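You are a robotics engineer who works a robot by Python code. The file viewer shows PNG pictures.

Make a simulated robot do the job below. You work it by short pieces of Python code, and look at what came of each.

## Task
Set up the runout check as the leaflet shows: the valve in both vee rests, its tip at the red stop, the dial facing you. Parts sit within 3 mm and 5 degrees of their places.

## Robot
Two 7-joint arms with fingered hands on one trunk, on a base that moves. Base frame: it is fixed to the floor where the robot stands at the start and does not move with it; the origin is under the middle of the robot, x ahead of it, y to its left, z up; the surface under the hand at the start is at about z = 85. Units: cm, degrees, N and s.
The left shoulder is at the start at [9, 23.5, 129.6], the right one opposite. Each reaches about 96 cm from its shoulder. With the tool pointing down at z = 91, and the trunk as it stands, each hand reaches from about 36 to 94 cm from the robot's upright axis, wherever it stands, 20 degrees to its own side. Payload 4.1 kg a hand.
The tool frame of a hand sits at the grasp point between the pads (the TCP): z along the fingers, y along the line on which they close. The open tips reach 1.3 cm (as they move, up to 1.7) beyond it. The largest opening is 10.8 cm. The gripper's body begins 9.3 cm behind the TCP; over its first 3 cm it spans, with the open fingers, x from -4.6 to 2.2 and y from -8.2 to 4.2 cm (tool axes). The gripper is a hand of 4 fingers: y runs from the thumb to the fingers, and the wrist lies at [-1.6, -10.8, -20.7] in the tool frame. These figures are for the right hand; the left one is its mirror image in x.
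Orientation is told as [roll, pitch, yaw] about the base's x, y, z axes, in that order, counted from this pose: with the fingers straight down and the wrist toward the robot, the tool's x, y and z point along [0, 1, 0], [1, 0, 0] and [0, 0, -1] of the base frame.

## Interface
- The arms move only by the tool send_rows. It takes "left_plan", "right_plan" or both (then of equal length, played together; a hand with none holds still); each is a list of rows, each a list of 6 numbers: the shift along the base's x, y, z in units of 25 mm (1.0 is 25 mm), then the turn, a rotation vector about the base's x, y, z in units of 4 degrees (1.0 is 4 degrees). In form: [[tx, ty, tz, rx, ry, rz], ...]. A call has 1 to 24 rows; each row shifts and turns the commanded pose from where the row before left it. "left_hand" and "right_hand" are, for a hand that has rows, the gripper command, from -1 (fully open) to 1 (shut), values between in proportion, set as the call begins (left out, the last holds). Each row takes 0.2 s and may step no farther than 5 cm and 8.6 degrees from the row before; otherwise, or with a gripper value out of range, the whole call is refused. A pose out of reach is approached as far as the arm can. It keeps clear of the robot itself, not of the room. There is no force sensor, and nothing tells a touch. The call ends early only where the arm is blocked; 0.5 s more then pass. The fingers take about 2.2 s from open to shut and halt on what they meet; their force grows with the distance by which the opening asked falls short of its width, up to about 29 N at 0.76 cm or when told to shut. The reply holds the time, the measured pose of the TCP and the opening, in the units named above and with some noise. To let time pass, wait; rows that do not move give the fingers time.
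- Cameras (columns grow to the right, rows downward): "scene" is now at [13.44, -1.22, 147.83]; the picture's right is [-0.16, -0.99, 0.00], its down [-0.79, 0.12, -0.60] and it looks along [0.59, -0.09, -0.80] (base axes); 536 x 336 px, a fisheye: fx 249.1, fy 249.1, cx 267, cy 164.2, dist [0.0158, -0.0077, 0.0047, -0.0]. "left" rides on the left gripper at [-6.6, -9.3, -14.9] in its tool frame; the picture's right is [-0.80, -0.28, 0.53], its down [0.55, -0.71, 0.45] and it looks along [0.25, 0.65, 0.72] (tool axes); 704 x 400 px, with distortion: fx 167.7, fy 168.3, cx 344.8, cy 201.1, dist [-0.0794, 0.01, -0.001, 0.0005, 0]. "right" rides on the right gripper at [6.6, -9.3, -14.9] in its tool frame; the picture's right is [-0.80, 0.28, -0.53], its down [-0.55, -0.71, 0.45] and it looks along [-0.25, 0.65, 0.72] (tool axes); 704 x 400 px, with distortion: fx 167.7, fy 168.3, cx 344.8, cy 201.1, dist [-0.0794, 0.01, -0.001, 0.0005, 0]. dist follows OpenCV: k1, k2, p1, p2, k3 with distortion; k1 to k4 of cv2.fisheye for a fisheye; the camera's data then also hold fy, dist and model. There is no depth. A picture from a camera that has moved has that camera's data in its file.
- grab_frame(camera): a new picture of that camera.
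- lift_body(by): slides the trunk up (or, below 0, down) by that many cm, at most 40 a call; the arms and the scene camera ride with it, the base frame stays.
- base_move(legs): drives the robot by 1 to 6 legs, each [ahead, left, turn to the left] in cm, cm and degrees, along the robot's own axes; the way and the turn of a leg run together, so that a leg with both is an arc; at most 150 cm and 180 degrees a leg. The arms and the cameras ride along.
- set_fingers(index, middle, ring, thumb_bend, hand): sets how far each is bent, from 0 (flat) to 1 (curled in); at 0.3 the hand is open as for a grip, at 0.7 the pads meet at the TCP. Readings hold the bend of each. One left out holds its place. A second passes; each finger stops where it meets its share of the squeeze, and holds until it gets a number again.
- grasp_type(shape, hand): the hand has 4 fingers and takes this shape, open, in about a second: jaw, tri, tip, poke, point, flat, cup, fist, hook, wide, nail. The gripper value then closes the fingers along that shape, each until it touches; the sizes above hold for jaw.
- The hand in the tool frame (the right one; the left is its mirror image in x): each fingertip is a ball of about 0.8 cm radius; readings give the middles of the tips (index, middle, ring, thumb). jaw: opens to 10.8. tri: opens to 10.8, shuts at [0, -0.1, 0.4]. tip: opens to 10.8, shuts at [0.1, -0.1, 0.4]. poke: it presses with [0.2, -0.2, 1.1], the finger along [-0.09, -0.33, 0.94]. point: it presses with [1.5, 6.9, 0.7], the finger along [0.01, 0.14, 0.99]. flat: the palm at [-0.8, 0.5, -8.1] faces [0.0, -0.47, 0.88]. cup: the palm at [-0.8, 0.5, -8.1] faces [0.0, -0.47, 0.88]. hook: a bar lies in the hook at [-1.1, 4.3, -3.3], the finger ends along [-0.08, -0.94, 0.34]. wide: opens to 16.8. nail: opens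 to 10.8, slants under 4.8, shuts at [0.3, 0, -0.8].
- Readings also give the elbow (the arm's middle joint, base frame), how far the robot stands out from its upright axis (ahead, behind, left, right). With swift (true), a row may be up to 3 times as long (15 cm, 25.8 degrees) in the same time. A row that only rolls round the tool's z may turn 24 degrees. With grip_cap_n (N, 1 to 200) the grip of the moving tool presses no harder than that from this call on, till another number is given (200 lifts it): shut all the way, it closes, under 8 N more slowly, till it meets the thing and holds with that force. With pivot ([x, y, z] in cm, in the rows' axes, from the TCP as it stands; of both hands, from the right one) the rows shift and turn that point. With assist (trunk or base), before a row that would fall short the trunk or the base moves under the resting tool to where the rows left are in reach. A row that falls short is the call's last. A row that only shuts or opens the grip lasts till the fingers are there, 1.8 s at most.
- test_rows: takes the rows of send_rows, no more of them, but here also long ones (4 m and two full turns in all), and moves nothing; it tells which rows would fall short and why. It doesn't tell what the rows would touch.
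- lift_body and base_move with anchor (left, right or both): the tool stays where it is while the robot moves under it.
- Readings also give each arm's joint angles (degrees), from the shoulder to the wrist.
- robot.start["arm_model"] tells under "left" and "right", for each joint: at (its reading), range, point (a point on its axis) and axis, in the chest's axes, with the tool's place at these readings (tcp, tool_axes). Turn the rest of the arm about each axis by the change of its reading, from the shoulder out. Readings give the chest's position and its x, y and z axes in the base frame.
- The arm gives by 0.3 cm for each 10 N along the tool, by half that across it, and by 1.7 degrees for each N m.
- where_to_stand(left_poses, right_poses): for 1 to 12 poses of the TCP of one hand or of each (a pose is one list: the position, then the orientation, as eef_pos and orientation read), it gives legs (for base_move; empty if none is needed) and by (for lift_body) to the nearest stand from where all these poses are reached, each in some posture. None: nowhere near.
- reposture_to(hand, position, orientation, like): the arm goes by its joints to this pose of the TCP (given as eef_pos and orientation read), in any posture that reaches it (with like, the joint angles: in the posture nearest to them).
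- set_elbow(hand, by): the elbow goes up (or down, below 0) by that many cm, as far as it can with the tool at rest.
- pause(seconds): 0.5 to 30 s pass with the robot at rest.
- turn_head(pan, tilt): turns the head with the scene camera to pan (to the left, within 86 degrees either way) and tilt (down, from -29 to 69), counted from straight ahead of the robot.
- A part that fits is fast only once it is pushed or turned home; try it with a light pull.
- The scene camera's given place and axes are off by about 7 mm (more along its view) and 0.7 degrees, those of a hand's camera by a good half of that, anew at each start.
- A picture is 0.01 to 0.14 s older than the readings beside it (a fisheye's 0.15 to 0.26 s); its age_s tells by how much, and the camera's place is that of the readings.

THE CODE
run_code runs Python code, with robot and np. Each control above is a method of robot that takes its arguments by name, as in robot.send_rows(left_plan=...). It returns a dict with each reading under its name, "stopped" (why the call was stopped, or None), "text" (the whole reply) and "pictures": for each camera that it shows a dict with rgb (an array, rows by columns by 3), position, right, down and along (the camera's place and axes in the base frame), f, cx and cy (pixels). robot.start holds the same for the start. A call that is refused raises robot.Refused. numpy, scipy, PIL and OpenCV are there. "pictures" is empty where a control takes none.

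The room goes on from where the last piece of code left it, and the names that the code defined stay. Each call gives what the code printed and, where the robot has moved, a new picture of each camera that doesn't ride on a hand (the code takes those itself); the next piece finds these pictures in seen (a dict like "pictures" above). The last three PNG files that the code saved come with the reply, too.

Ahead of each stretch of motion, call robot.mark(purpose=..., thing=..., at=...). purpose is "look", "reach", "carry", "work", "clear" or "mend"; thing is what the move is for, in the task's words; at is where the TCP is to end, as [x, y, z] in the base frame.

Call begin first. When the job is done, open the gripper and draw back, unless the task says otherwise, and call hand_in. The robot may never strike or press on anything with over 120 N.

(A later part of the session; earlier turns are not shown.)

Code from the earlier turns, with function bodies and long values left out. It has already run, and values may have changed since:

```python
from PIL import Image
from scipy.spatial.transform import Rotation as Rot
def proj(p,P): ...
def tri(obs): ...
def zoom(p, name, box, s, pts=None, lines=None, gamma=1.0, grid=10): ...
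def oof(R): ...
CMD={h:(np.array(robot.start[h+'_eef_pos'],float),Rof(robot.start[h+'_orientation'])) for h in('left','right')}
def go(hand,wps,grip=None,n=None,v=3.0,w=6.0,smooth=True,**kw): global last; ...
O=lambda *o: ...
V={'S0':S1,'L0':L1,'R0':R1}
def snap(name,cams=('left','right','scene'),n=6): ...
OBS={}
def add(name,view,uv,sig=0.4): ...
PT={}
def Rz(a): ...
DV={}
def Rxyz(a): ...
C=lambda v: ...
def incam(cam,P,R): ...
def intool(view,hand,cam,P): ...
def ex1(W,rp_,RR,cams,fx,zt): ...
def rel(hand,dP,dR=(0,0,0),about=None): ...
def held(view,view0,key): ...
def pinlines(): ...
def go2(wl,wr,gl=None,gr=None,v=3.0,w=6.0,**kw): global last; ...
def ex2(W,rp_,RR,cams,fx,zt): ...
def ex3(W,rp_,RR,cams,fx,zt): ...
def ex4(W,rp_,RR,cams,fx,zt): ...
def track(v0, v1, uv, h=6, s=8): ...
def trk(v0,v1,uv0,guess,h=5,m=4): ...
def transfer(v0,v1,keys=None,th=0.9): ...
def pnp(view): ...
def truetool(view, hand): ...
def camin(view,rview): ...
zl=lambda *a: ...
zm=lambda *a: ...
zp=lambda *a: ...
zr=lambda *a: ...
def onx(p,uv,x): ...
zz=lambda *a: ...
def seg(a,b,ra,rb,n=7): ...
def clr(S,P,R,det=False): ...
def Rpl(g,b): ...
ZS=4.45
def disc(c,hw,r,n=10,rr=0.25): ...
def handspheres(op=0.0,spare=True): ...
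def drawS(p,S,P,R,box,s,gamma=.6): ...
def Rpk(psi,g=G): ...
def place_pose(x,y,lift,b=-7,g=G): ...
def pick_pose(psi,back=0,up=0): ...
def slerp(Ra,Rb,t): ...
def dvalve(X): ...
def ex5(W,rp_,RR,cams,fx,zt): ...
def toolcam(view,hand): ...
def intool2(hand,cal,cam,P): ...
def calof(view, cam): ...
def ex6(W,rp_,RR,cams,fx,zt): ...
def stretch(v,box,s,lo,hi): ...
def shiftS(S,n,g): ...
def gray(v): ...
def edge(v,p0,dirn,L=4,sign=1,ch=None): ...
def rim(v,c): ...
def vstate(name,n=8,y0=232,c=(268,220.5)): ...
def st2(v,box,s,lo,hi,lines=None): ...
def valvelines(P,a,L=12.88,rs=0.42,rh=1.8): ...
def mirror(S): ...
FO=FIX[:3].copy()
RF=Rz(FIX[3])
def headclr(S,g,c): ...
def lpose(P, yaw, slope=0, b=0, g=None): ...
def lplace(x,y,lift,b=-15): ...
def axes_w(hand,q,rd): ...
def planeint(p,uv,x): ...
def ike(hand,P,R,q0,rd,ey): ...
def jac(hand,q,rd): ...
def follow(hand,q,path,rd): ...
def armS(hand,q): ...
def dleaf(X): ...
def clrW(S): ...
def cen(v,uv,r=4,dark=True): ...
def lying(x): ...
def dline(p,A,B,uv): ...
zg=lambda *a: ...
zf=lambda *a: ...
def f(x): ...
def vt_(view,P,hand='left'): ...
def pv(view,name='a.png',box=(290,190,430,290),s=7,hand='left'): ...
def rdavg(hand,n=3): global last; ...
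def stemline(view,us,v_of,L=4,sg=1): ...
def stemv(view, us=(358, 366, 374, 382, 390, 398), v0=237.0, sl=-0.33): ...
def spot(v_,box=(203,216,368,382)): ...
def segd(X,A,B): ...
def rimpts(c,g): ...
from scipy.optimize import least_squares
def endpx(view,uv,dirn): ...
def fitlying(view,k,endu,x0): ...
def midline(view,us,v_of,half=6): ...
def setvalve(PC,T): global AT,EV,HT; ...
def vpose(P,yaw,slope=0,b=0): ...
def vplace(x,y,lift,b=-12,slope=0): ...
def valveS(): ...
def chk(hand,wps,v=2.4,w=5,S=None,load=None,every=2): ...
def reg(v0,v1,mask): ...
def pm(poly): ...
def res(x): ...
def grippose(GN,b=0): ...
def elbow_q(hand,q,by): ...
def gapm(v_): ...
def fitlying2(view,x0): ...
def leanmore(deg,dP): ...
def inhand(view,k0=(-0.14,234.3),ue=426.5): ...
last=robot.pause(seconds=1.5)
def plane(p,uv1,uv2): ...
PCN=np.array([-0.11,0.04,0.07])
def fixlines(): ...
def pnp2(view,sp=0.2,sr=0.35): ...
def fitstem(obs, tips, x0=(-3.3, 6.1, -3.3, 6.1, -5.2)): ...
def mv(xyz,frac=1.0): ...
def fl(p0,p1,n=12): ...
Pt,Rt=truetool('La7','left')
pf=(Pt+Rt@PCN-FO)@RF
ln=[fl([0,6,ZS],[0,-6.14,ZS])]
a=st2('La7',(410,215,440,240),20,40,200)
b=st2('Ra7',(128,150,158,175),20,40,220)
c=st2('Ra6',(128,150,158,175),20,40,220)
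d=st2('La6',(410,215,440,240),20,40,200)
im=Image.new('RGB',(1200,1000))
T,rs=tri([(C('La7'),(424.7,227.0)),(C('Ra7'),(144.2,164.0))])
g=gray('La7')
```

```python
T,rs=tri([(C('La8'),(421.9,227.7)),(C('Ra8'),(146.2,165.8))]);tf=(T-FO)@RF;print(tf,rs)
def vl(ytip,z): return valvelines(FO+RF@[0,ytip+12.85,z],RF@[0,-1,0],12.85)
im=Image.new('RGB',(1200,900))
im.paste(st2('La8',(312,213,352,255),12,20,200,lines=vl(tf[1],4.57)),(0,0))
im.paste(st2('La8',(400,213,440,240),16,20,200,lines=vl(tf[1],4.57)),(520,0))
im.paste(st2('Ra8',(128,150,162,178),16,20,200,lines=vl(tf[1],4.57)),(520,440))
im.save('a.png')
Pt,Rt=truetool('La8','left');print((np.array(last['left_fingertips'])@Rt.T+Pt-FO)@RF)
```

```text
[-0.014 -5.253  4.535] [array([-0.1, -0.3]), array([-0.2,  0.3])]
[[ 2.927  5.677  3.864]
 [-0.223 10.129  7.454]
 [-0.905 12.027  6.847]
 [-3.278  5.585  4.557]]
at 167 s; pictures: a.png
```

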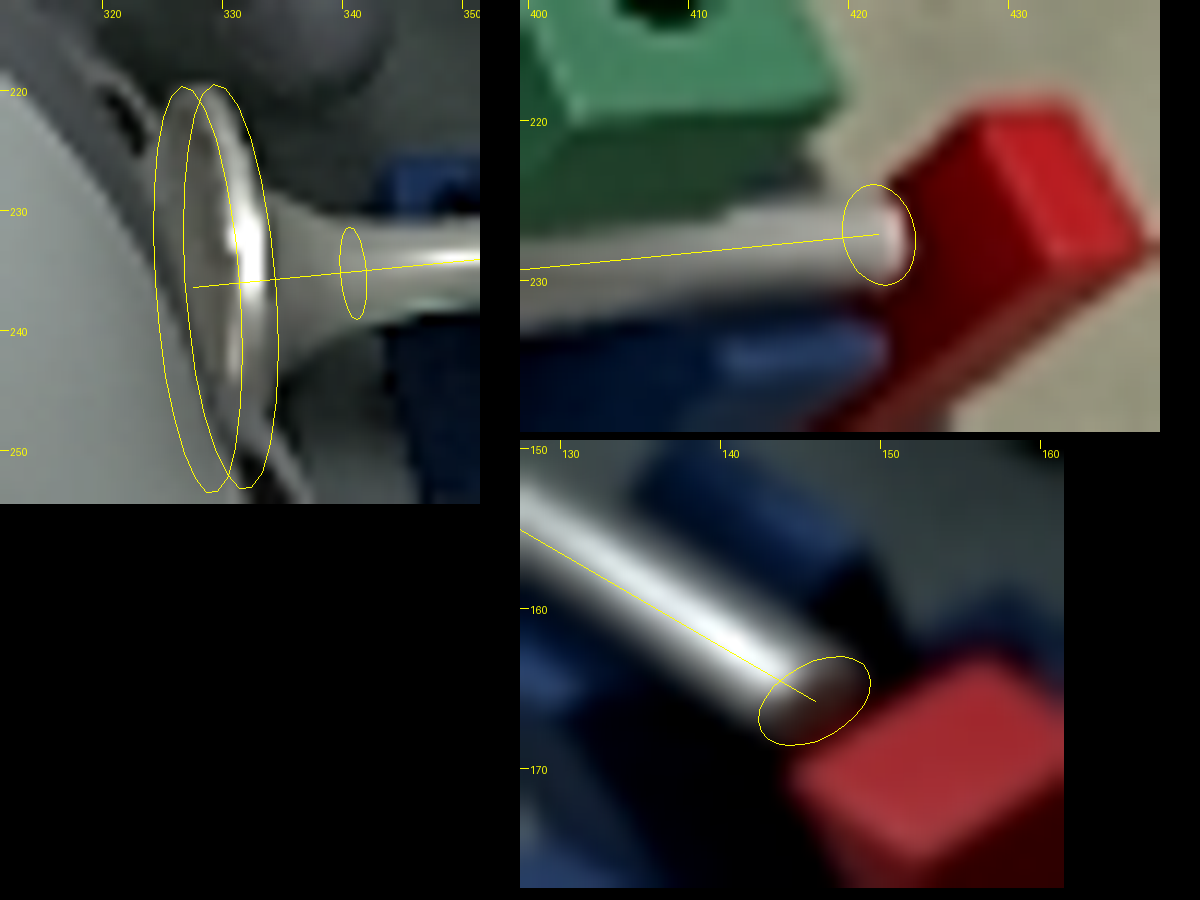

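```python
ZS=4.55
t=rel('left',RF@[0.15,3.45,0.15])
robot.mark(purpose='reach',thing='valve head',at=list(np.round(t[0],1)))
go('left',[rel('left',RF@[0.15,0.6,0.03]),t],n=4)
go('left',[rel('left',RF@[-0.1,0,0])],grip=0.92,n=3,grip_cap_n=12)
snap('a9',n=8)
transfer('La7','La9',['hole','screwNR','screwNL','armNL','redNR','redFR','pinNLt','pinNRt'],0.8);pnp2('La9')
Pt,Rt=truetool('La9','left');print((np.array(last['left_fingertips'])@Rt.T+Pt-FO)@RF)
zoom(C('La9'),'a.png',(310,180,450,275),8,lines=vl(tf[1],4.55))
```

```text
left t 168.3 pos [44.24, 17.67, 92.25] [-45.8, 7.4, 3.3] cmd [44.159 17.484 92.223] [-46.174   7.16    3.345] open 4.79 tips [[0.03, 3.04, 0.41], [0.95, -0.34, -5.1], [2.78, -0.85, -6.01], [0.25, -3.2, 0.35]] q [4.2, 57.9, -57.2, 115.3, 2.8, -20.0, 104.0] elb [11.05, 54.79, 118.75] chest [0.25, 0.06, 141.1] [-0.38, -0.22, 0.2]
left t 170.6 pos [43.96, 17.52, 92.23] [-45.8, 7.4, 3.3] cmd [44.059 17.483 92.223] [-46.174   7.16    3.345] open 0.67 tips [[-0.28, 0.41, 0.24], [0.93, -0.32, -5.55], [2.74, -0.78, -6.28], [-0.14, -0.79, 0.14]] q [4.0, 57.9, -57.1, 115.5, 2.7, -20.0, 104.0] elb [11.28, 54.95, 118.72] chest [0.25, 0.05, 141.1] [-0.38, -0.22, 0.2]
hole [-1.5 -0.1] 0.94; screwNR [-1.5 -0.1] 0.96; screwNL [-0.9 -0.1] 0.95; armNL [-1.9  0. ] 0.97; redNR [-1.5 -0.1] 0.99; redFR [-1.  -0.1] 0.99; pinNLt [-1.2  0. ] 0.71; pinNRt [-1.  -0.1] 0.84; 
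La9 7 [ 0.038  0.019 -0.056  0.057  0.238  0.022] rms 0.4 {'screwNR': [0.1, -0.1], 'hole': [-0.1, 0.1], 'redFR': [-0.2, 0.1], 'armNL': [0.7, 0.1], 'redNR': [0.2, 0.5], 'pinNRt': [0.2, -0.3], 'screwNL': [-0.2, -0.1]}
[[ 0.483  8.858  4.602]
 [-0.068 13.843  7.822]
 [-0.71  15.598  7.093]
 [-0.718  8.971  4.726]]
at 171 s; pictures: scene, a.png
```

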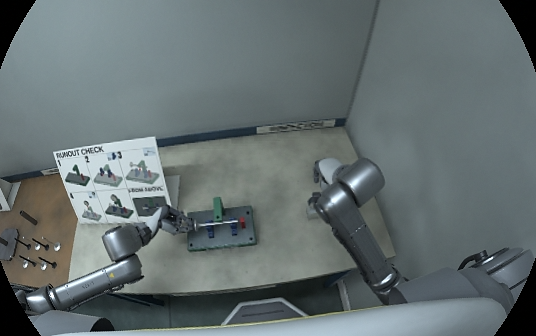

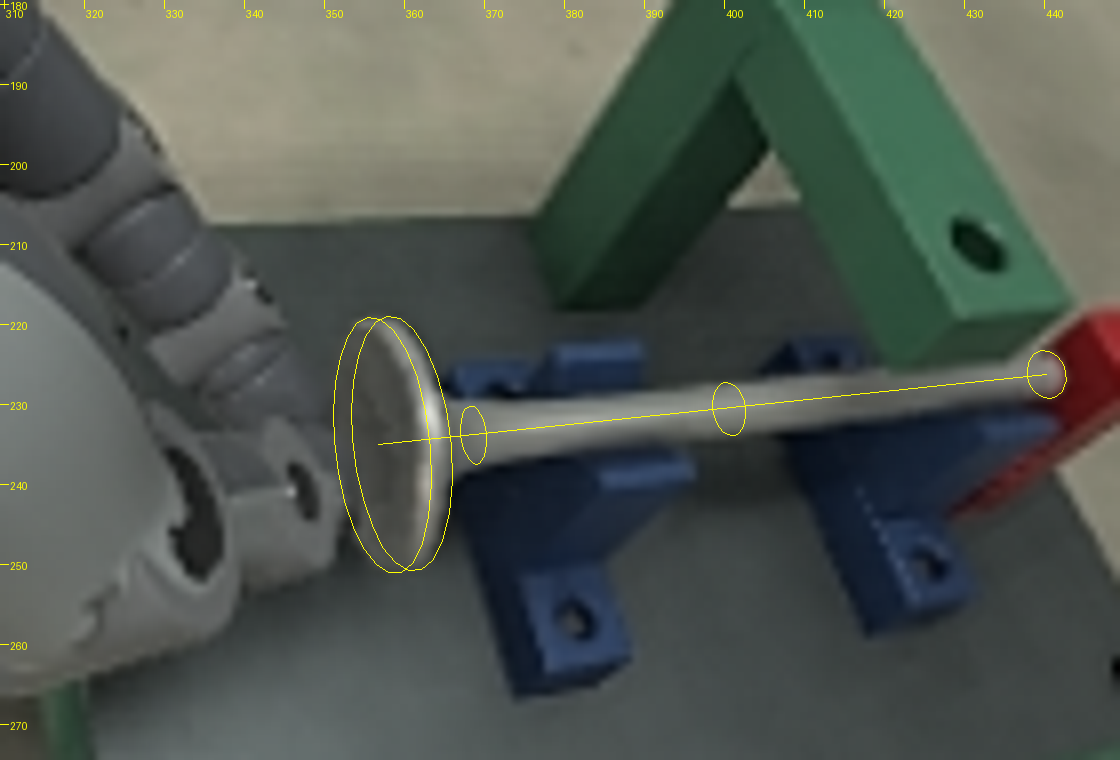

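```python
t=rel('left',RF@[0,-1.3,0])
robot.mark(purpose='work',thing='valve against the red stop',at=list(np.round(t[0]+[0,-0.15,0],1)))
go('left',[t],n=6)
snap('b1',n=8)
transfer('La9','Lb1',['hole','screwNR','screwNL','armNL','redNR','redFR','pinNLt','pinNRt'],0.8);pnp2('Lb1')
for k_ in ('position','right','down','along'): V['Rb1'][k_]=V['Ra5'][k_]
DV['Rb1']=DV['Ra5']
Pt,Rt=truetool('Lb1','left');print((np.array(last['left_fingertips'])@Rt.T+Pt-FO)@RF)
zoom(C('Lb1'),'a.png',(320,195,450,265),9,lines=vl(-6.14,4.55))
im=Image.new('RGB',(1200,560))
im.paste(st2('Lb1',(345,213,375,255),13,20,200,lines=vl(-6.14,4.55)[:2]),(0,0))
im.paste(st2('Lb1',(345,213,375,255),13,20,200),(400,0))
im.paste(st2('Rb1',(130,150,162,182),12,20,200,lines=vl(-6.14,4.55)),(800,0))
im.save('b.png')
```

```text
left t 172.3 pos [44.1, 16.58, 92.28] [-45.8, 7.4, 3.3] cmd [44.071 16.183 92.223] [-46.174   7.16    3.345] open 0.23 tips [[-0.06, 1.04, 0.5], [0.9, -0.48, -5.05], [2.74, -0.84, -6.01], [-0.07, -0.88, 0.35]] q [4.5, 56.5, -57.5, 115.9, 2.4, -21.9, 103.8] elb [11.02, 54.24, 117.98] chest [0.24, 0.23, 141.19] [-0.38, -0.21, 0.2]
hole [-2.1 -0.2] 0.99; screwNR [-1.2  0.1] 0.98; screwNL [-2.8  0.6] 0.97; armNL [-2.2 -0.4] 0.99; redNR [-1.5 -0.2] 0.99; redFR [-1.8 -0.1] 1.0; pinNRt [-1.8 -0.2] 0.88; 
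Lb1 7 [0.25  0.061 0.135 0.12  0.149 0.1  ] rms 0.51 {'screwNR': [-0.0, -0.1], 'hole': [-0.1, 0.0], 'redFR': [-0.1, 0.0], 'armNL': [0.8, 0.3], 'redNR': [0.1, 0.6], 'pinNRt': [0.3, 0.1], 'screwNL': [-0.0, -0.1]}
[[ 1.139  7.787  4.216]
 [-0.176 12.381  7.563]
 [-0.709 14.329  6.963]
 [-0.753  7.799  4.574]]
at 173 s; pictures: scene, a.png, b.png
```

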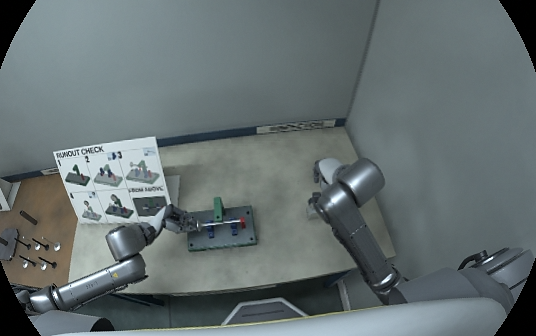

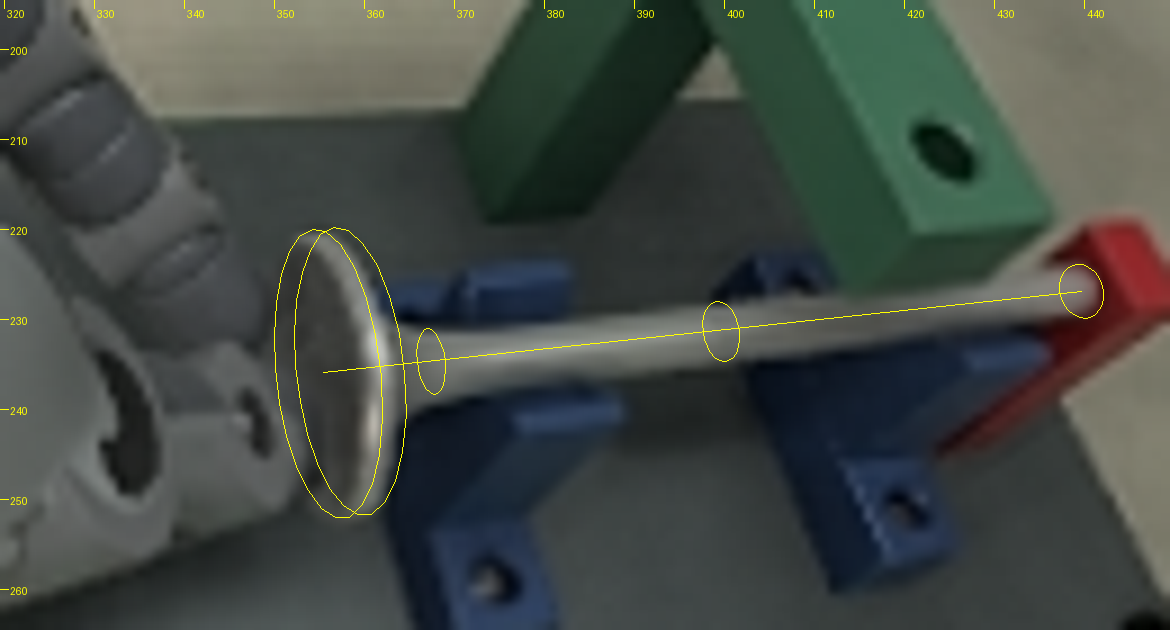

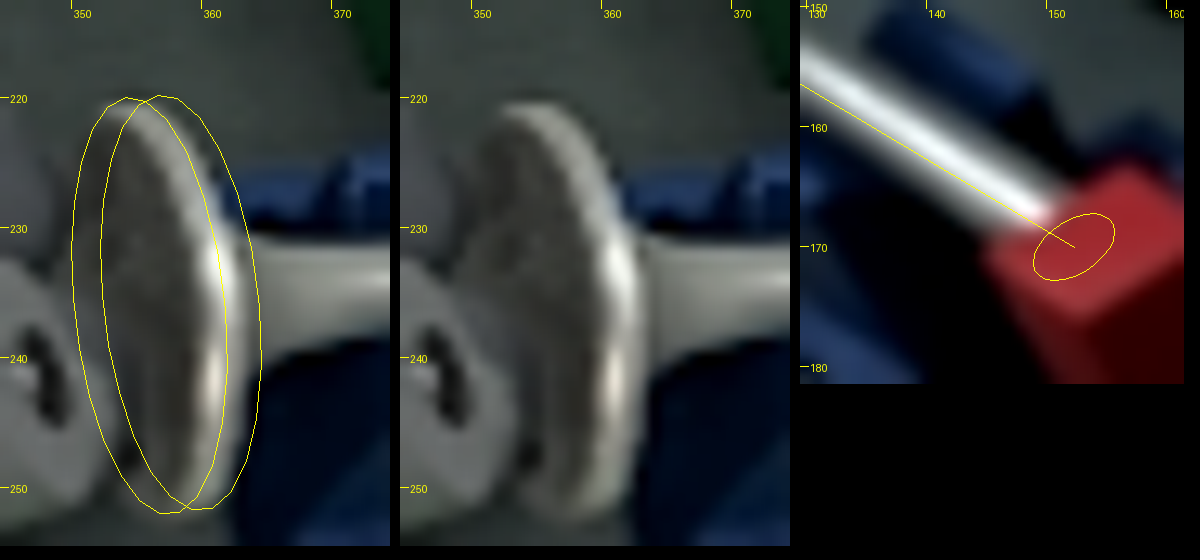

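```python
def heady(view):
    # y of the head face from the rim's silhouette on the stem side
    p=C(view);out=[]
    def sil(ytip,v):
        q=proj(p,valvelines(FO+RF@[0,ytip+12.85,4.55],RF@[0,-1,0],12.85,rh=1.76)[1]);q=np.vstack([np.linspace(q[i],q[i+1],10) for i in range(len(q)-1)]);m=np.abs(q[:,1]-v)<0.4;return q[m,0].max()
    vc=proj(p,FO+RF@[0,7,4.55])[0][1]
    for dv in (-11,-9,-7,7,9,11):
        v=vc+dv;u0=sil(-5.9 if view!='La9' else -5.25,v);e=edge(view,(u0,v),(1,0),L=3.5,sign=-1)
        y0=-5.7;s=(sil(y0-0.5,v)-sil(y0+0.5,v));out.append(y0-(e[0]-sil(y0,v))/s)
    return np.round(out,2),np.mean(out).round(3)
go('left',[rel('left',RF@[0,-0.25,0])],n=3)
snap('b2',n=8)
transfer('Lb1','Lb2',['hole','screwNR','screwNL','armNL','redNR','redFR','pinNLt','pinNRt'],0.8);pnp2('Lb2')
for v_ in('La9','Lb1','Lb2'): print(v_,heady(v_),(truetool(v_,'left')[0]-FO)@RF)
for k_ in ('position','right','down','along'): V['Rb2'][k_]=V['Ra5'][k_]
DV['Rb2']=DV['Ra5']
for k_,r in(('screwNR',6),('screwFR',5)): print([cen(v_,OBS[k_]['Ra5'][0],r) for v_ in('Ra5','Ra8','Rb1','Rb2')])
zoom(C('Lb2'),'a.png',(320,195,450,265),9,lines=vl(-6.14,4.55))
```

```text
left t 173.6 pos [44.06, 16.54, 92.27] [-45.6, 7.4, 3.4] cmd [44.074 15.933 92.223] [-46.174   7.16    3.345] open 0.53 tips [[-0.06, 1.04, 0.5], [0.9, -0.48, -5.05], [2.72, -0.7, -6.03], [-0.12, -1.12, 0.28]] q [4.5, 56.4, -57.6, 116.0, 2.4, -22.2, 103.7] elb [11.02, 54.24, 117.98] chest [0.23, 0.27, 141.19] [-0.38, -0.22, 0.2]
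hole [-2.2 -1. ] 0.98; screwNR [-1.8 -0.5] 0.99; screwNL [-2.1 -0.9] 0.99; armNL [-2.4 -1. ] 0.99; redNR [-2.  -0.6] 0.99; redFR [-1.9 -0.5] 1.0; pinNRt [-1.8 -0.4] 0.95; 
Lb2 7 [ 0.188  0.139 -0.002  0.109  0.167 -0.025] rms 0.48 {'screwNR': [-0.0, -0.2], 'hole': [-0.1, 0.1], 'redFR': [-0.0, -0.1], 'armNL': [0.8, 0.2], 'redNR': [0.2, 0.5], 'pinNRt': [0.3, -0.2], 'screwNL': [-0.1, -0.0]}
La9 (array([-5.16, -5.16, -5.17, -5.19, -5.15, -5.15]), np.float64(-5.164)) [0.055 9.206 4.621]
Lb1 (array([-5.94, -5.96, -5.96, -6.02, -6.04, -6.02]), np.float64(-5.989)) [0.13  8.141 4.653]
Lb2 (array([-5.95, -5.96, -5.98, -6.06, -6.01, -6.04]), np.float64(-6.0)) [0.109 8.093 4.624]
[array([147.452, 221.498]), array([147.51 , 221.463]), array([147.783, 221.577]), array([147.894, 221.68 ])]
[array([201.136, 178.971]), array([201.245, 178.928]), array([201.484, 179.112]), array([201.722, 179.331])]
at 174 s; pictures: scene, a.png
```

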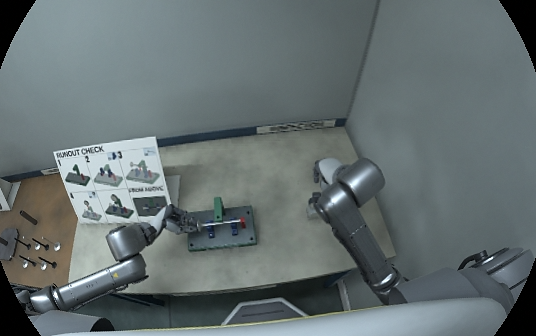

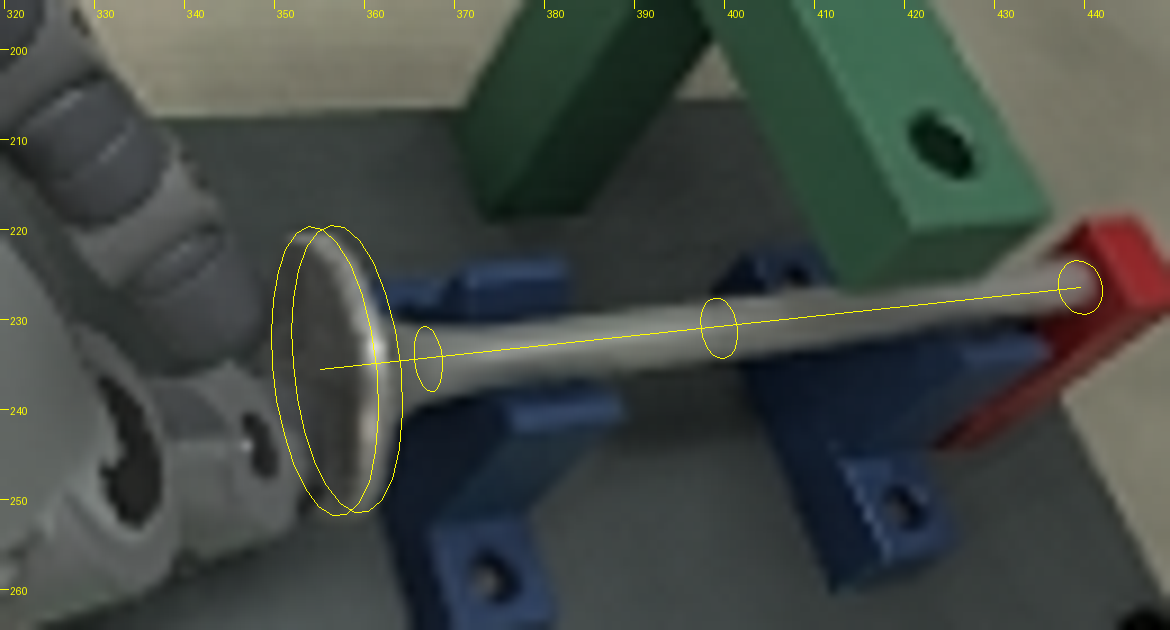

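```python
def camat(hand,P,R):
    p=toolcam('Lb2' if hand=='left' else 'Rb2',hand);p['position']=P+R@p['position']
    for k_ in('right','down','along'): p[k_]=R@p[k_]
    return p
hole=PT['hole']
for P,o in (([42,22.5,95.5],(-40,7,3)),([41,23,95],(-40,15,-5)),([40,23.5,96],(-35,20,-15)),([41,24.5,96.5],(0,15,-40))):
    P=np.array(P,float);R=O(*o);p=camat('left',P,R);d=hole-p['position'];print(P,o,p['position'].round(1),'dist',np.linalg.norm(d).round(1),'az',np.degrees(np.arctan2(d[1],d[0])).round(),'el',np.degrees(np.arcsin(d[2]/np.linalg.norm(d))).round(),proj(p,np.array([hole,hole+[0,0,8],hole-[0,0,4.4]])).round())
    chk('left',[(P,R)],every=20)
for v_,b in (('RH',None),):
    p=C(v_);q=proj(p,PT['dialhub'])[0].astype(int);print(q)
    zoom(p,'a.png',(q[0]-45,q[1]-35,q[0]+45,q[1]+40),12,gamma=0.8)
p=C('Lb2');q=proj(p,PT['dialhub'])[0].astype(int);print(q)
zoom(p,'b.png',(q[0]-45,q[1]-35,q[0]+45,q[1]+40),12,gamma=0.8)
p=C('Sb2');q=proj(p,PT['dialhub'])[0].astype(int);print(q)
zoom(p,'c.png',(q[0]-45,q[1]-35,q[0]+45,q[1]+40),12,gamma=0.8)
```

```text
[42.  22.5 95.5] (-40, 7, 3) [ 34.3  26.5 112.3] dist 26.0 az -62.0 el -37.0 [[443. 203.]
 [487. 156.]
 [426. 220.]]
[43.7 17.3 92.9] [-45.   7.   3.] [  4.  59. -57. 118.   2. -22. 104.] [ 11.  55. 119.] load None hand (3.8, 6.2) arm (14.0, 18.2)
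[42.  22.5 95.5] [-40.   7.   3.] [  2.  69. -56. 123.   3. -22. 104.] [ 10.  59. 125.] load None hand (7.4, 8.9) arm (17.8, 21.3)
4
[41. 23. 95.] (-40, 15, -5) [ 36.4  27.8 112.7] dist 26.5 az -69.0 el -37.0 [[436. 183.]
 [483. 138.]
 [419. 199.]]
[43.6 17.  92.6] [-45.   8.   2.] [  6.  59. -59. 118.   4. -21. 104.] [ 12.  55. 119.] load None hand (3.6, 6.0) arm (14.1, 17.5)
[41. 23. 95.] [-40.  15.  -5.] [ 20.  76. -74. 123.  19. -16.  98.] [ 17.  60. 130.] load None hand (6.9, 8.7) arm (19.6, 18.0)
5
[40.  23.5 96. ] (-35, 20, -15) [ 37.5  27.3 114.4] dist 26.9 az -71.0 el -41.0 [[421. 159.]
 [460. 111.]
 [408. 175.]]
[43.7 16.7 92.6] [-45.   8.   1.] [  6.  59. -60. 118.   5. -22. 103.] [ 13.  55. 119.] load None hand (3.3, 6.0) arm (14.1, 17.3)
[40.  23.5 96. ] [-35.  20. -15.] [ 44.  79. -97. 126.  38. -17.  83.] [ 23.  59. 136.] load None hand (7.9, 9.3) arm (23.7, 16.0)
7
[41.  24.5 96.5] (0, 15, -40) [ 32.6  22.7 113.4] dist 24.9 az -52.0 el -42.0 [[367. 108.]
 [339.  48.]
 [377. 129.]]
[44.  16.2 92.4] [-45.   7.   2.] [  5.  58. -59. 117.   3. -22. 103.] [ 12.  55. 118.] load None hand (2.8, 5.8) arm (13.6, 17.4)
[41.  24.5 96.5] [  0.  15. -40.] [  51.   73. -100.  134.   24.  -46.   58.] [ 27.  57. 136.] load None hand (8.6, 9.3) arm (25.7, 19.2)
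18
[315 258]
[528 206]
[317 204]
at 174 s; pictures: a.png, b.png, c.png
```

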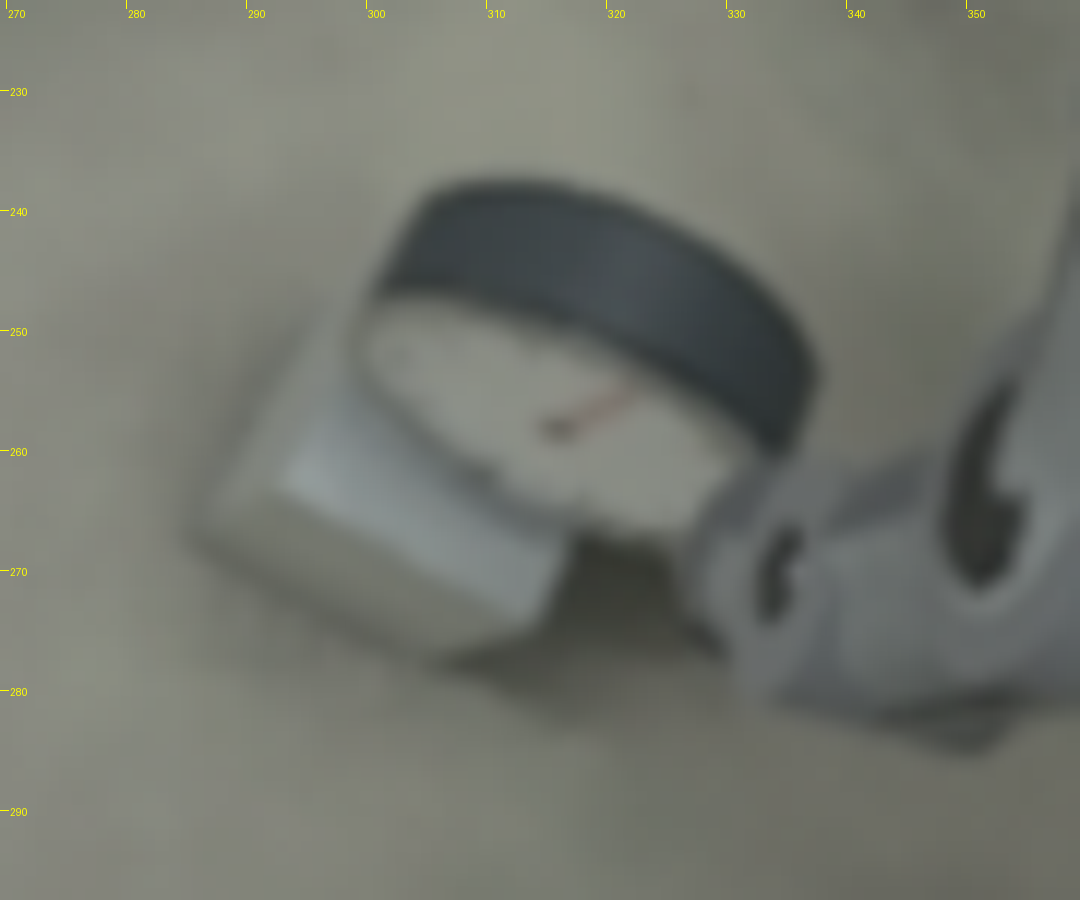

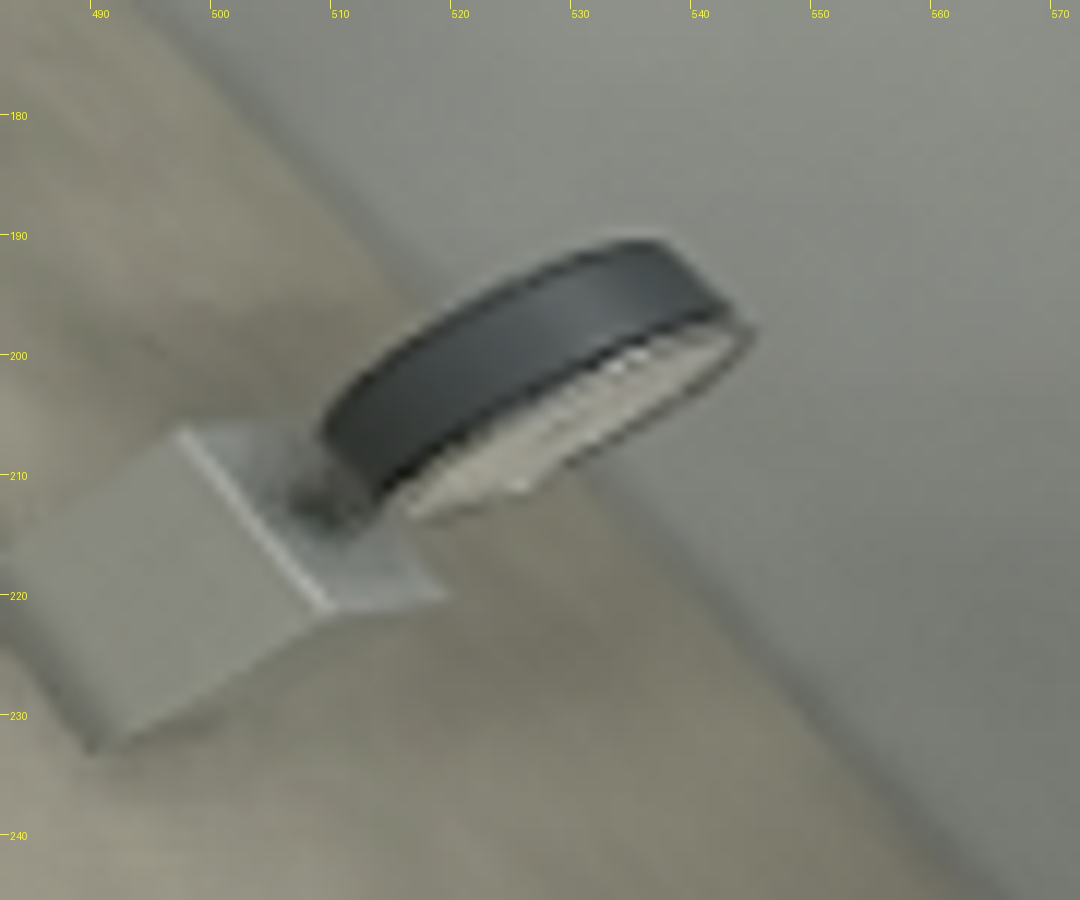

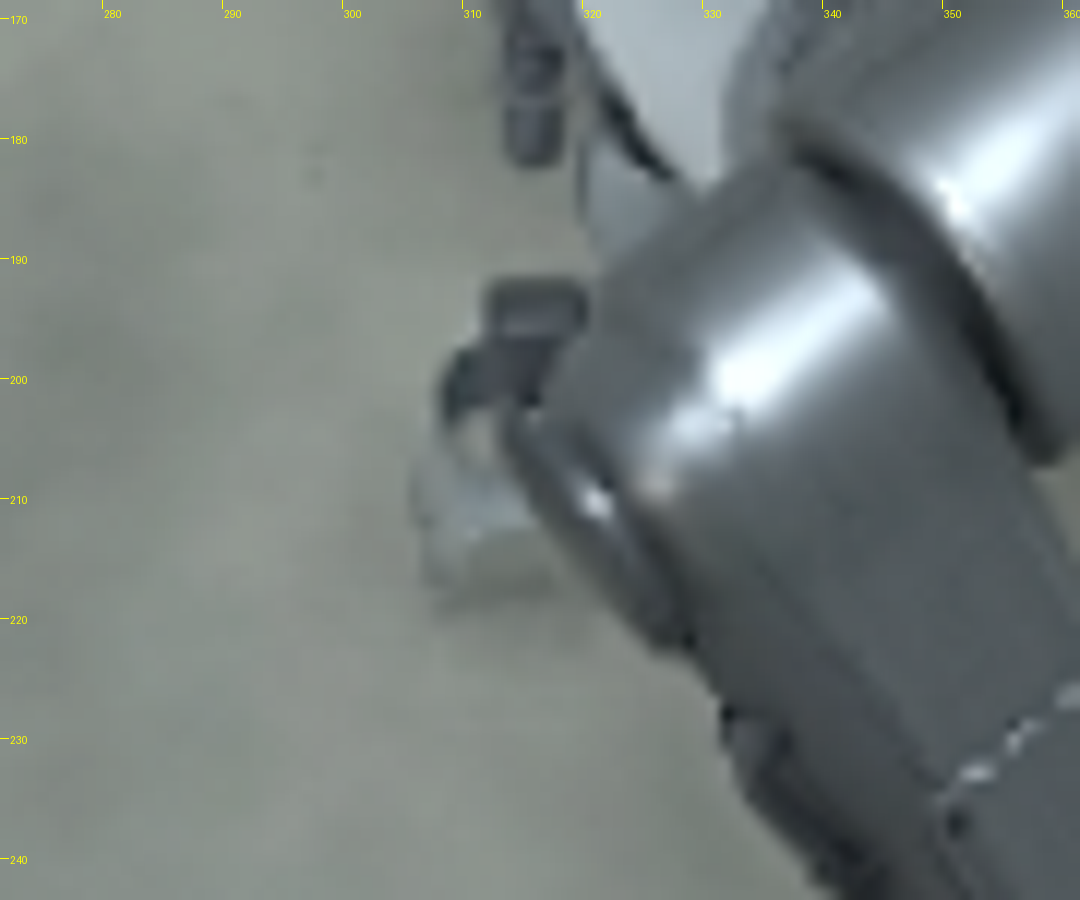

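```python
robot.mark(purpose='clear',thing='valve',at=[40.5,23.0,96.0])
w=[rel('left',[0,2.0,0.1]),(np.array([40.5,23.0,96.0]),O(-36,7,2))]
chk('left',w,every=3)
go('left',w,grip=0.0,n=7,grip_cap_n=20)
snap('b3',n=10)
transfer('Lb2','Lb3',['hole','screwNR','screwNL','armNL','redNR','redFR','pinNLt','pinNRt'],0.8);pnp2('Lb3')
zoom(C('Lb3'),'a.png',(360,160,560,290),6,lines=vl(-6.05,4.55),pts=np.array([PT[k] for k in ['hole','screwNR','screwNL','screwFR','screwFL','armNL','armNR','redNR','redFR','pinNLt','pinNRt','dialhub']]))
zoom(C('Rb3'),'b.png',(0,70,200,210),6,gamma=0.8,grid=20)
```

```text
[44.1 17.4 92.3] [-46.   7.   3.] [  3.  58. -57. 116.   3. -20. 104.] [ 11.  55. 118.] load None hand (3.8, 5.5) arm (13.1, 17.4)
[41.7 22.3 94.9] [-38.   7.   2.] [  3.  69. -58. 124.   3. -24. 103.] [ 11.  58. 125.] load None hand (6.7, 8.9) arm (17.6, 21.3)
[40.5 23.  96. ] [-36.   7.   2.] [  2.  71. -58. 127.   2. -26. 104.] [ 10.  59. 126.] load None hand (8.0, 10.5) arm (19.2, 23.0)
5
left t 175.5 pos [40.33, 23.24, 95.92] [-35.9, 7.2, 1.8] cmd [40.5 23.  96. ] [-36.   7.   2.] open 5.06 tips [[-0.02, 3.39, 0.46], [0.89, -0.37, -5.07], [2.72, -0.7, -6.03], [0.26, -3.49, 0.25]] q [3.2, 71.2, -58.5, 126.2, 2.0, -26.0, 103.8] elb [10.25, 59.35, 126.22] chest [-0.02, 0.14, 141.26] [-0.38, -0.22, 0.2]
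hole [-1.5  0.2] 0.81; screwNR [-1.4  0.6] 0.96; screwNL [-1.9  1. ] 0.7; armNL [-2.1  0.5] 0.91; redNR [-1.2  1. ] 0.98; redFR [-0.4  0.4] 0.99; pinNRt [-1.   0.2] 0.58; 
Lb3 5 [ 0.206  0.047  0.04   0.072  0.081 -0.277] rms 0.73 {'screwNR': [0.0, -0.2], 'hole': [-0.1, 0.2], 'redFR': [-0.9, -0.0], 'armNL': [1.4, 0.0], 'redNR': [0.2, 0.1]}
at 175 s; pictures: scene, a.png, b.png
```

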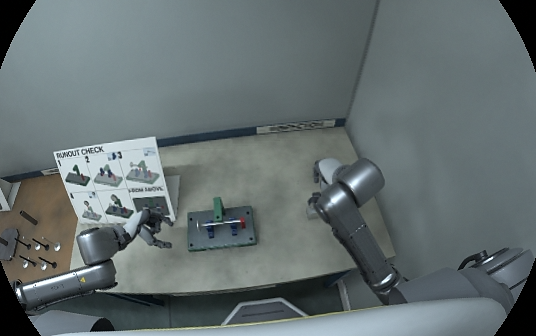

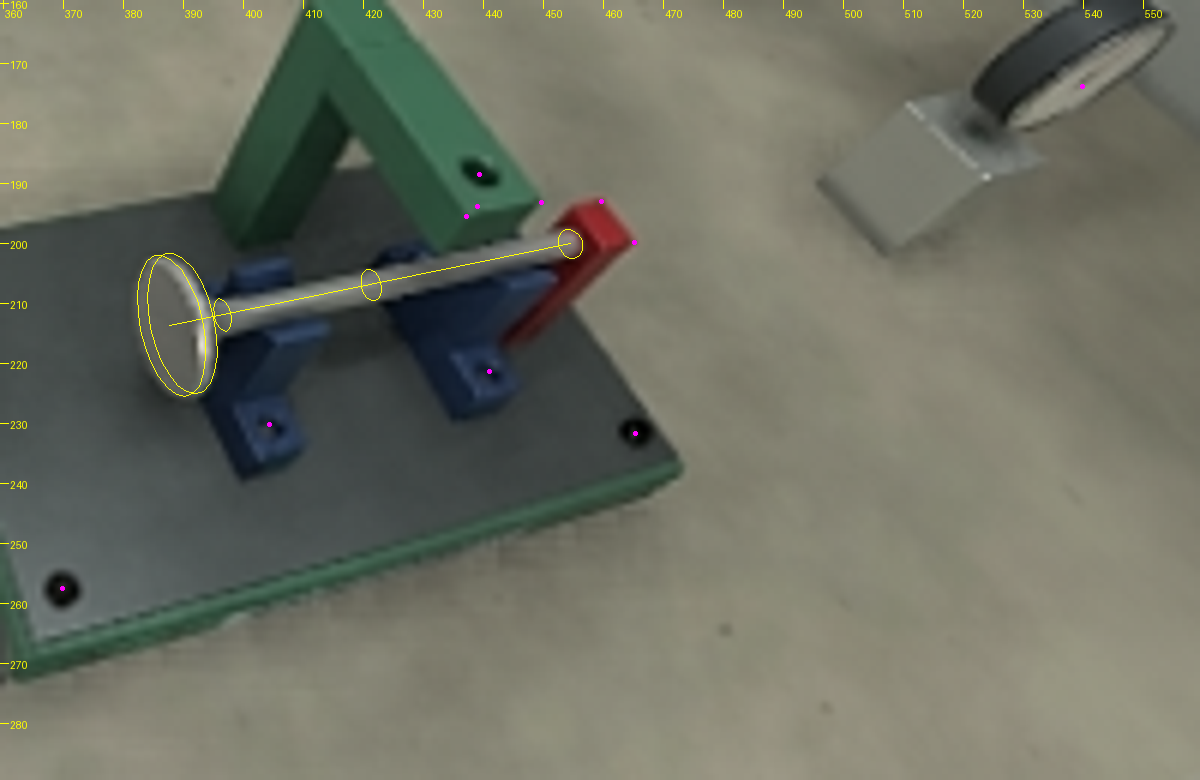

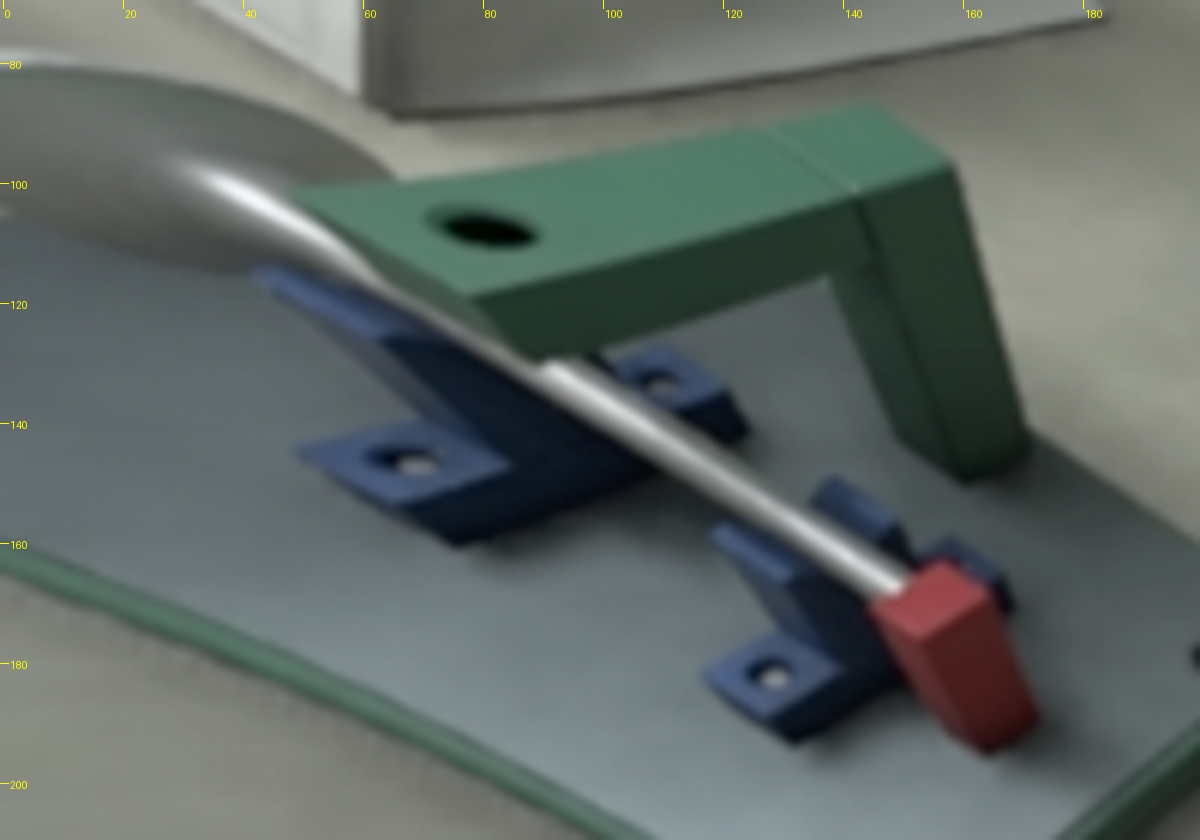

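```python
v_='Lb3'
for k_ in list(OBS): OBS[k_].pop(v_,None)
for k_,uv,r in(('hole',(439.2,188.2),4),('screwNR',(465.3,231.5),4),('screwNL',(369.8,257.7),4)): add(k_,v_,cen(v_,uv,r),0.3)
for k_,uv in dict(armNL=(436.5,195.5),armNR=(449.3,193),redNR=(465.3,199.8),redFR=(460,192.7),pinNLt=(404.2,230.3),pinNRt=(440.8,221.3)).items(): add(k_,v_,uv,0.7)
pnp2(v_)
transfer('Ra5','Rb3',['hole','screwNR','screwFR','armNL','armNR','armFR','armFL','redNL','redNR'],0.8);pnp2('Rb3',0.1,0.25)
def diallines(c,psi,R=2.7,T=2.2,tilt=(0,0)):
    # c: body centre; psi: yaw of the axis that points from the face to the back
    Q=Rz(psi)@Rot.from_euler('xy',tilt,degrees=True).as_matrix();th=np.linspace(0,2*np.pi,49)
    cir=lambda x:np.c_[x+0*th,R*np.cos(th),R*np.sin(th)]@Q.T+c
    return [cir(-T/2),cir(T/2),np.array([[0,0,-R],[0,0,-R-1]])@Q.T+c]
c0=np.array([46.45,-22.0,93.65])
im=Image.new('RGB',(1400,1200))
for i,(v_,s) in enumerate((('Rb3',11),('Lb2',11),('Lb3',11),('S0',11))):
    p=C(v_);q=proj(p,c0)[0].astype(int);im.paste(zoom(p,None,(q[0]-31,q[1]-24,q[0]+32,q[1]+30),s,lines=diallines(c0,0),gamma=0.8),(700*(i%2),600*(i//2)))
im.save('a.png')
```

```text
Lb3 9 [ 0.249 -0.025  0.07   0.019  0.046 -0.062] rms 0.42 {'screwNR': [-0.1, -0.0], 'hole': [-0.2, -0.0], 'redFR': [-0.3, 0.1], 'armNL': [0.7, 0.1], 'armNR': [0.4, 0.1], 'redNR': [-0.0, 0.0], 'pinNLt': [0.3, 0.0], 'pinNRt': [0.3, 0.0], 'screwNL': [0.1, -0.0]}
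hole [3.9 2.2] 1.0; screwNR [2.2 1. ] 1.0; screwFR [1.6 0.9] 1.0; armNL [-4.  4.] 0.36; armNR [4.  1.9] 0.94; armFR [1.8 1.4] 1.0; armFL [2.  1.5] 0.99; redNL [4. 4.] 0.42; redNR [2.1 1.2] 1.0; 
Rb3 7 [-0.117 -0.03  -0.023  0.003 -0.207  0.238] rms 0.65 {'screwFR': [0.1, -0.1], 'screwNR': [-0.2, -0.3], 'hole': [0.5, 0.7], 'armNR': [-0.7, 0.4], 'redNR': [-0.3, 0.2], 'armFR': [0.4, 0.1], 'armFL': [-0.0, -0.1]}
at 175 s; pictures: a.png
```

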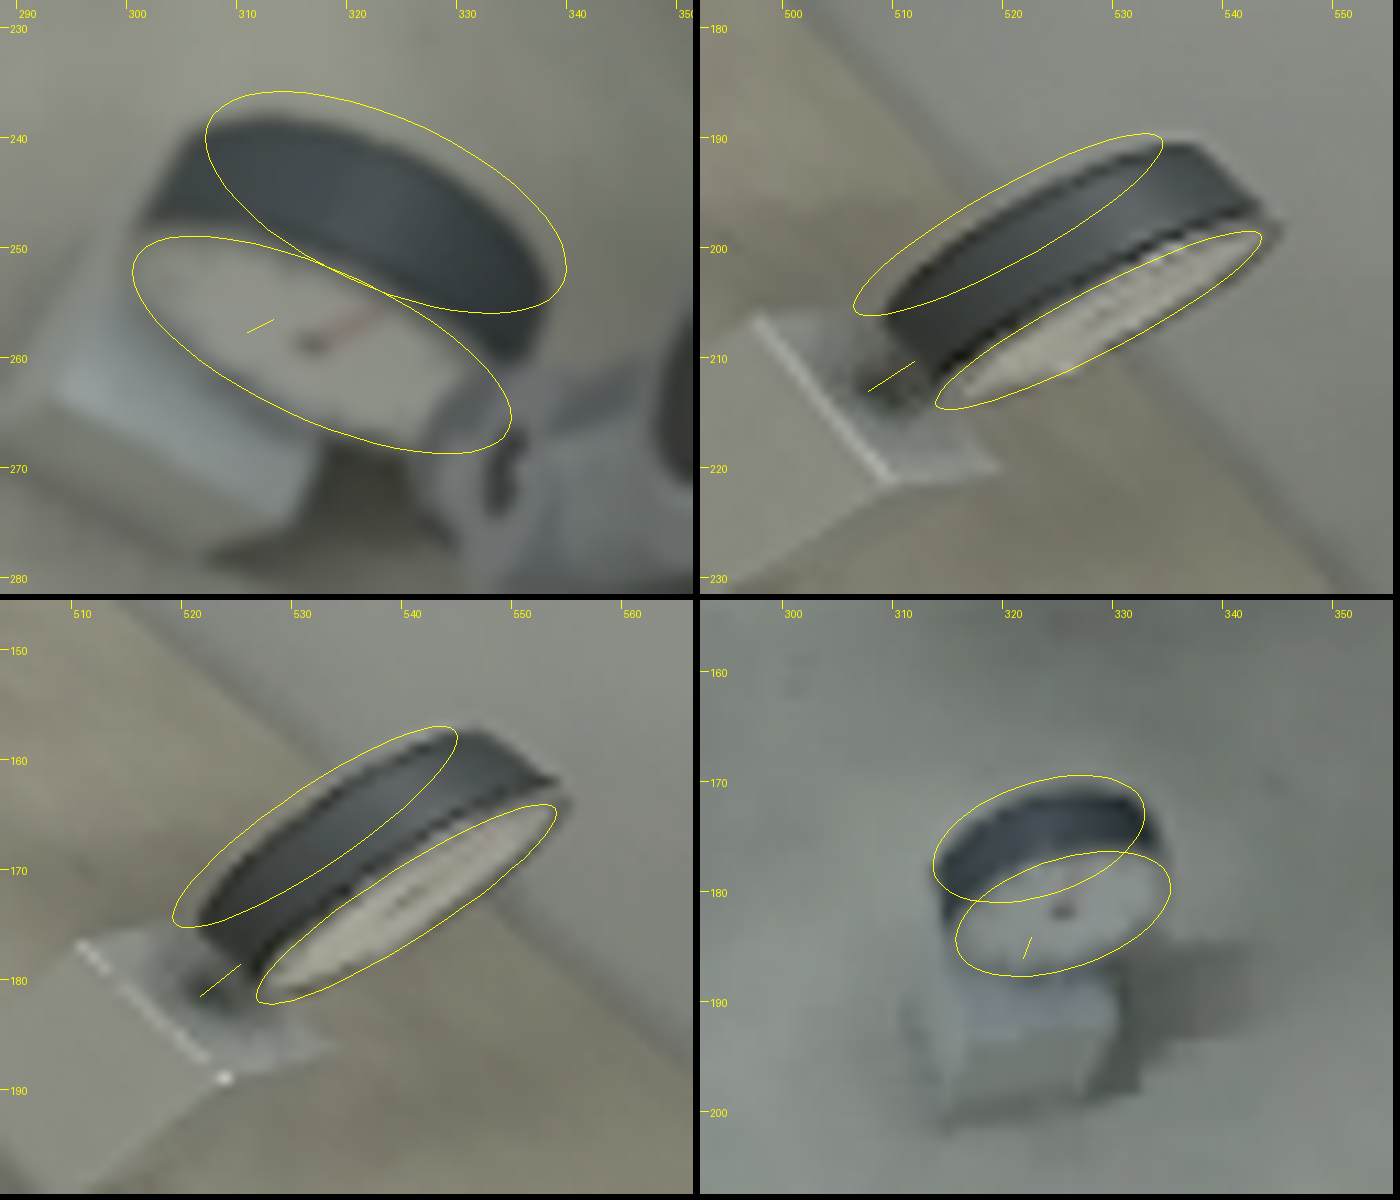

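```python
def circ(c,Q,x,R,n=240):
    th=np.linspace(0,2*np.pi,n);return np.c_[x+0*th,R*np.cos(th),R*np.sin(th)]@Q.T+c
def sdist(q,uv):
    i=np.linalg.norm(q[:-1]-uv,axis=1).argmin();d=q[i+1]-q[i-1 if i else -2];d/=np.linalg.norm(d);n=np.array([-d[1],d[0]]);n*=np.sign(n@(q[i]-q.mean(0)));return (uv-q[i])@n,n
DO={'Rb3':dict(back=[(308,238.6),(311,238.0),(317,238.4),(323,240.2),(329,243.4),(334,247.6),(337,251.5)],mid=[(303,247.5),(307,247.6),(314,249.4),(321,252.3),(328,256.4)],hub=(316.7,258.8)),
'Lb2':dict(back=[(510,205),(512,202),(517,198),(524,194),(530,191.5),(535,190.3)],mid=[(516,210.3),(520,207.5),(528,202.8),(536,198.6),(541,196.7)],front=[(545.7,198.3),(541,203),(534,207.3),(520,213.3)]),
'Lb3':dict(back=[(522,173.5),(525,169.5),(531,164.5),(538,160),(544,157.6)],mid=[(529,177.5),(535,172.5),(543,166.5),(550,163)],front=[(555.6,164.2),(550,169.8),(545,173.6),(534,180.3)]),
'S0':dict(back=[(316,175.5),(320,172.8),(326,171),(331,171.2)],hub=(325.3,181.8))}
def unpack(x): return x[:3],Rz(x[3])@Rot.from_euler('xy',[0,x[7]],degrees=True).as_matrix(),x[4],x[5],x[6]
def resD(x,refine=False):
    c,Q,R,T,b=unpack(x);r=[]
    for v_,o in DO.items():
        p=C(v_);sg=0.35 if v_[0]!='S' else 0.6
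        for k_,xx,rr,sign in(('back',T/2,R,1),('mid',-T/2+b,R,-1),('front',-T/2,R+x[8],1)):
            if k_ not in o: continue
            q=proj(p,circ(c,Q,xx,rr))
            for i,uv in enumerate(o[k_]):
                d,n=sdist(q,np.array(uv,float));r.append(d/sg)
                if refine and k_!='front': o[k_][i]=edge(v_,uv,n,L=1.5,sign=sign)
        if 'hub' in o: r+=list((proj(p,c+Q@[-T/2,0,0])[0]-o['hub'])/(sg*1.5))
    return np.r_[r,x[7]/1.5,(x[8]-0.03)/0.05]
x0=np.r_[46.3,-22,93.7,0,2.7,2.0,0.3,0,0.03];resD(x0,True)
o=least_squares(resD,x0,loss='soft_l1');xD=o.x;print(xD,np.sqrt((o.fun**2).mean()))
c,Q,R_,T_,b_=unpack(xD)
im=Image.new('RGB',(1400,1200))
for i,(v_,s) in enumerate((('Rb3',11),('Lb2',11),('Lb3',11),('S0',11))):
    p=C(v_);q=proj(p,c)[0].astype(int);im.paste(zoom(p,None,(q[0]-31,q[1]-24,q[0]+32,q[1]+30),s,lines=diallines(c,xD[3],R_,T_,(0,xD[7])),gamma=0.8),(700*(i%2),600*(i//2)))
im.save('a.png')
print(PT['holdNL'],PT['holdNLt'],PT['holdNRt'],PT['dialhub'])
```

```text
[ 46.193 -21.836  93.964  -1.785   2.603   1.745  -0.017  -0.766   0.103] 0.9871333734756095
[ 44.323 -20.159  85.015] [ 44.262 -19.903  90.105] [ 44.37  -23.843  89.927] [ 45.399 -21.969  93.715]
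at 175 s; pictures: a.png
```

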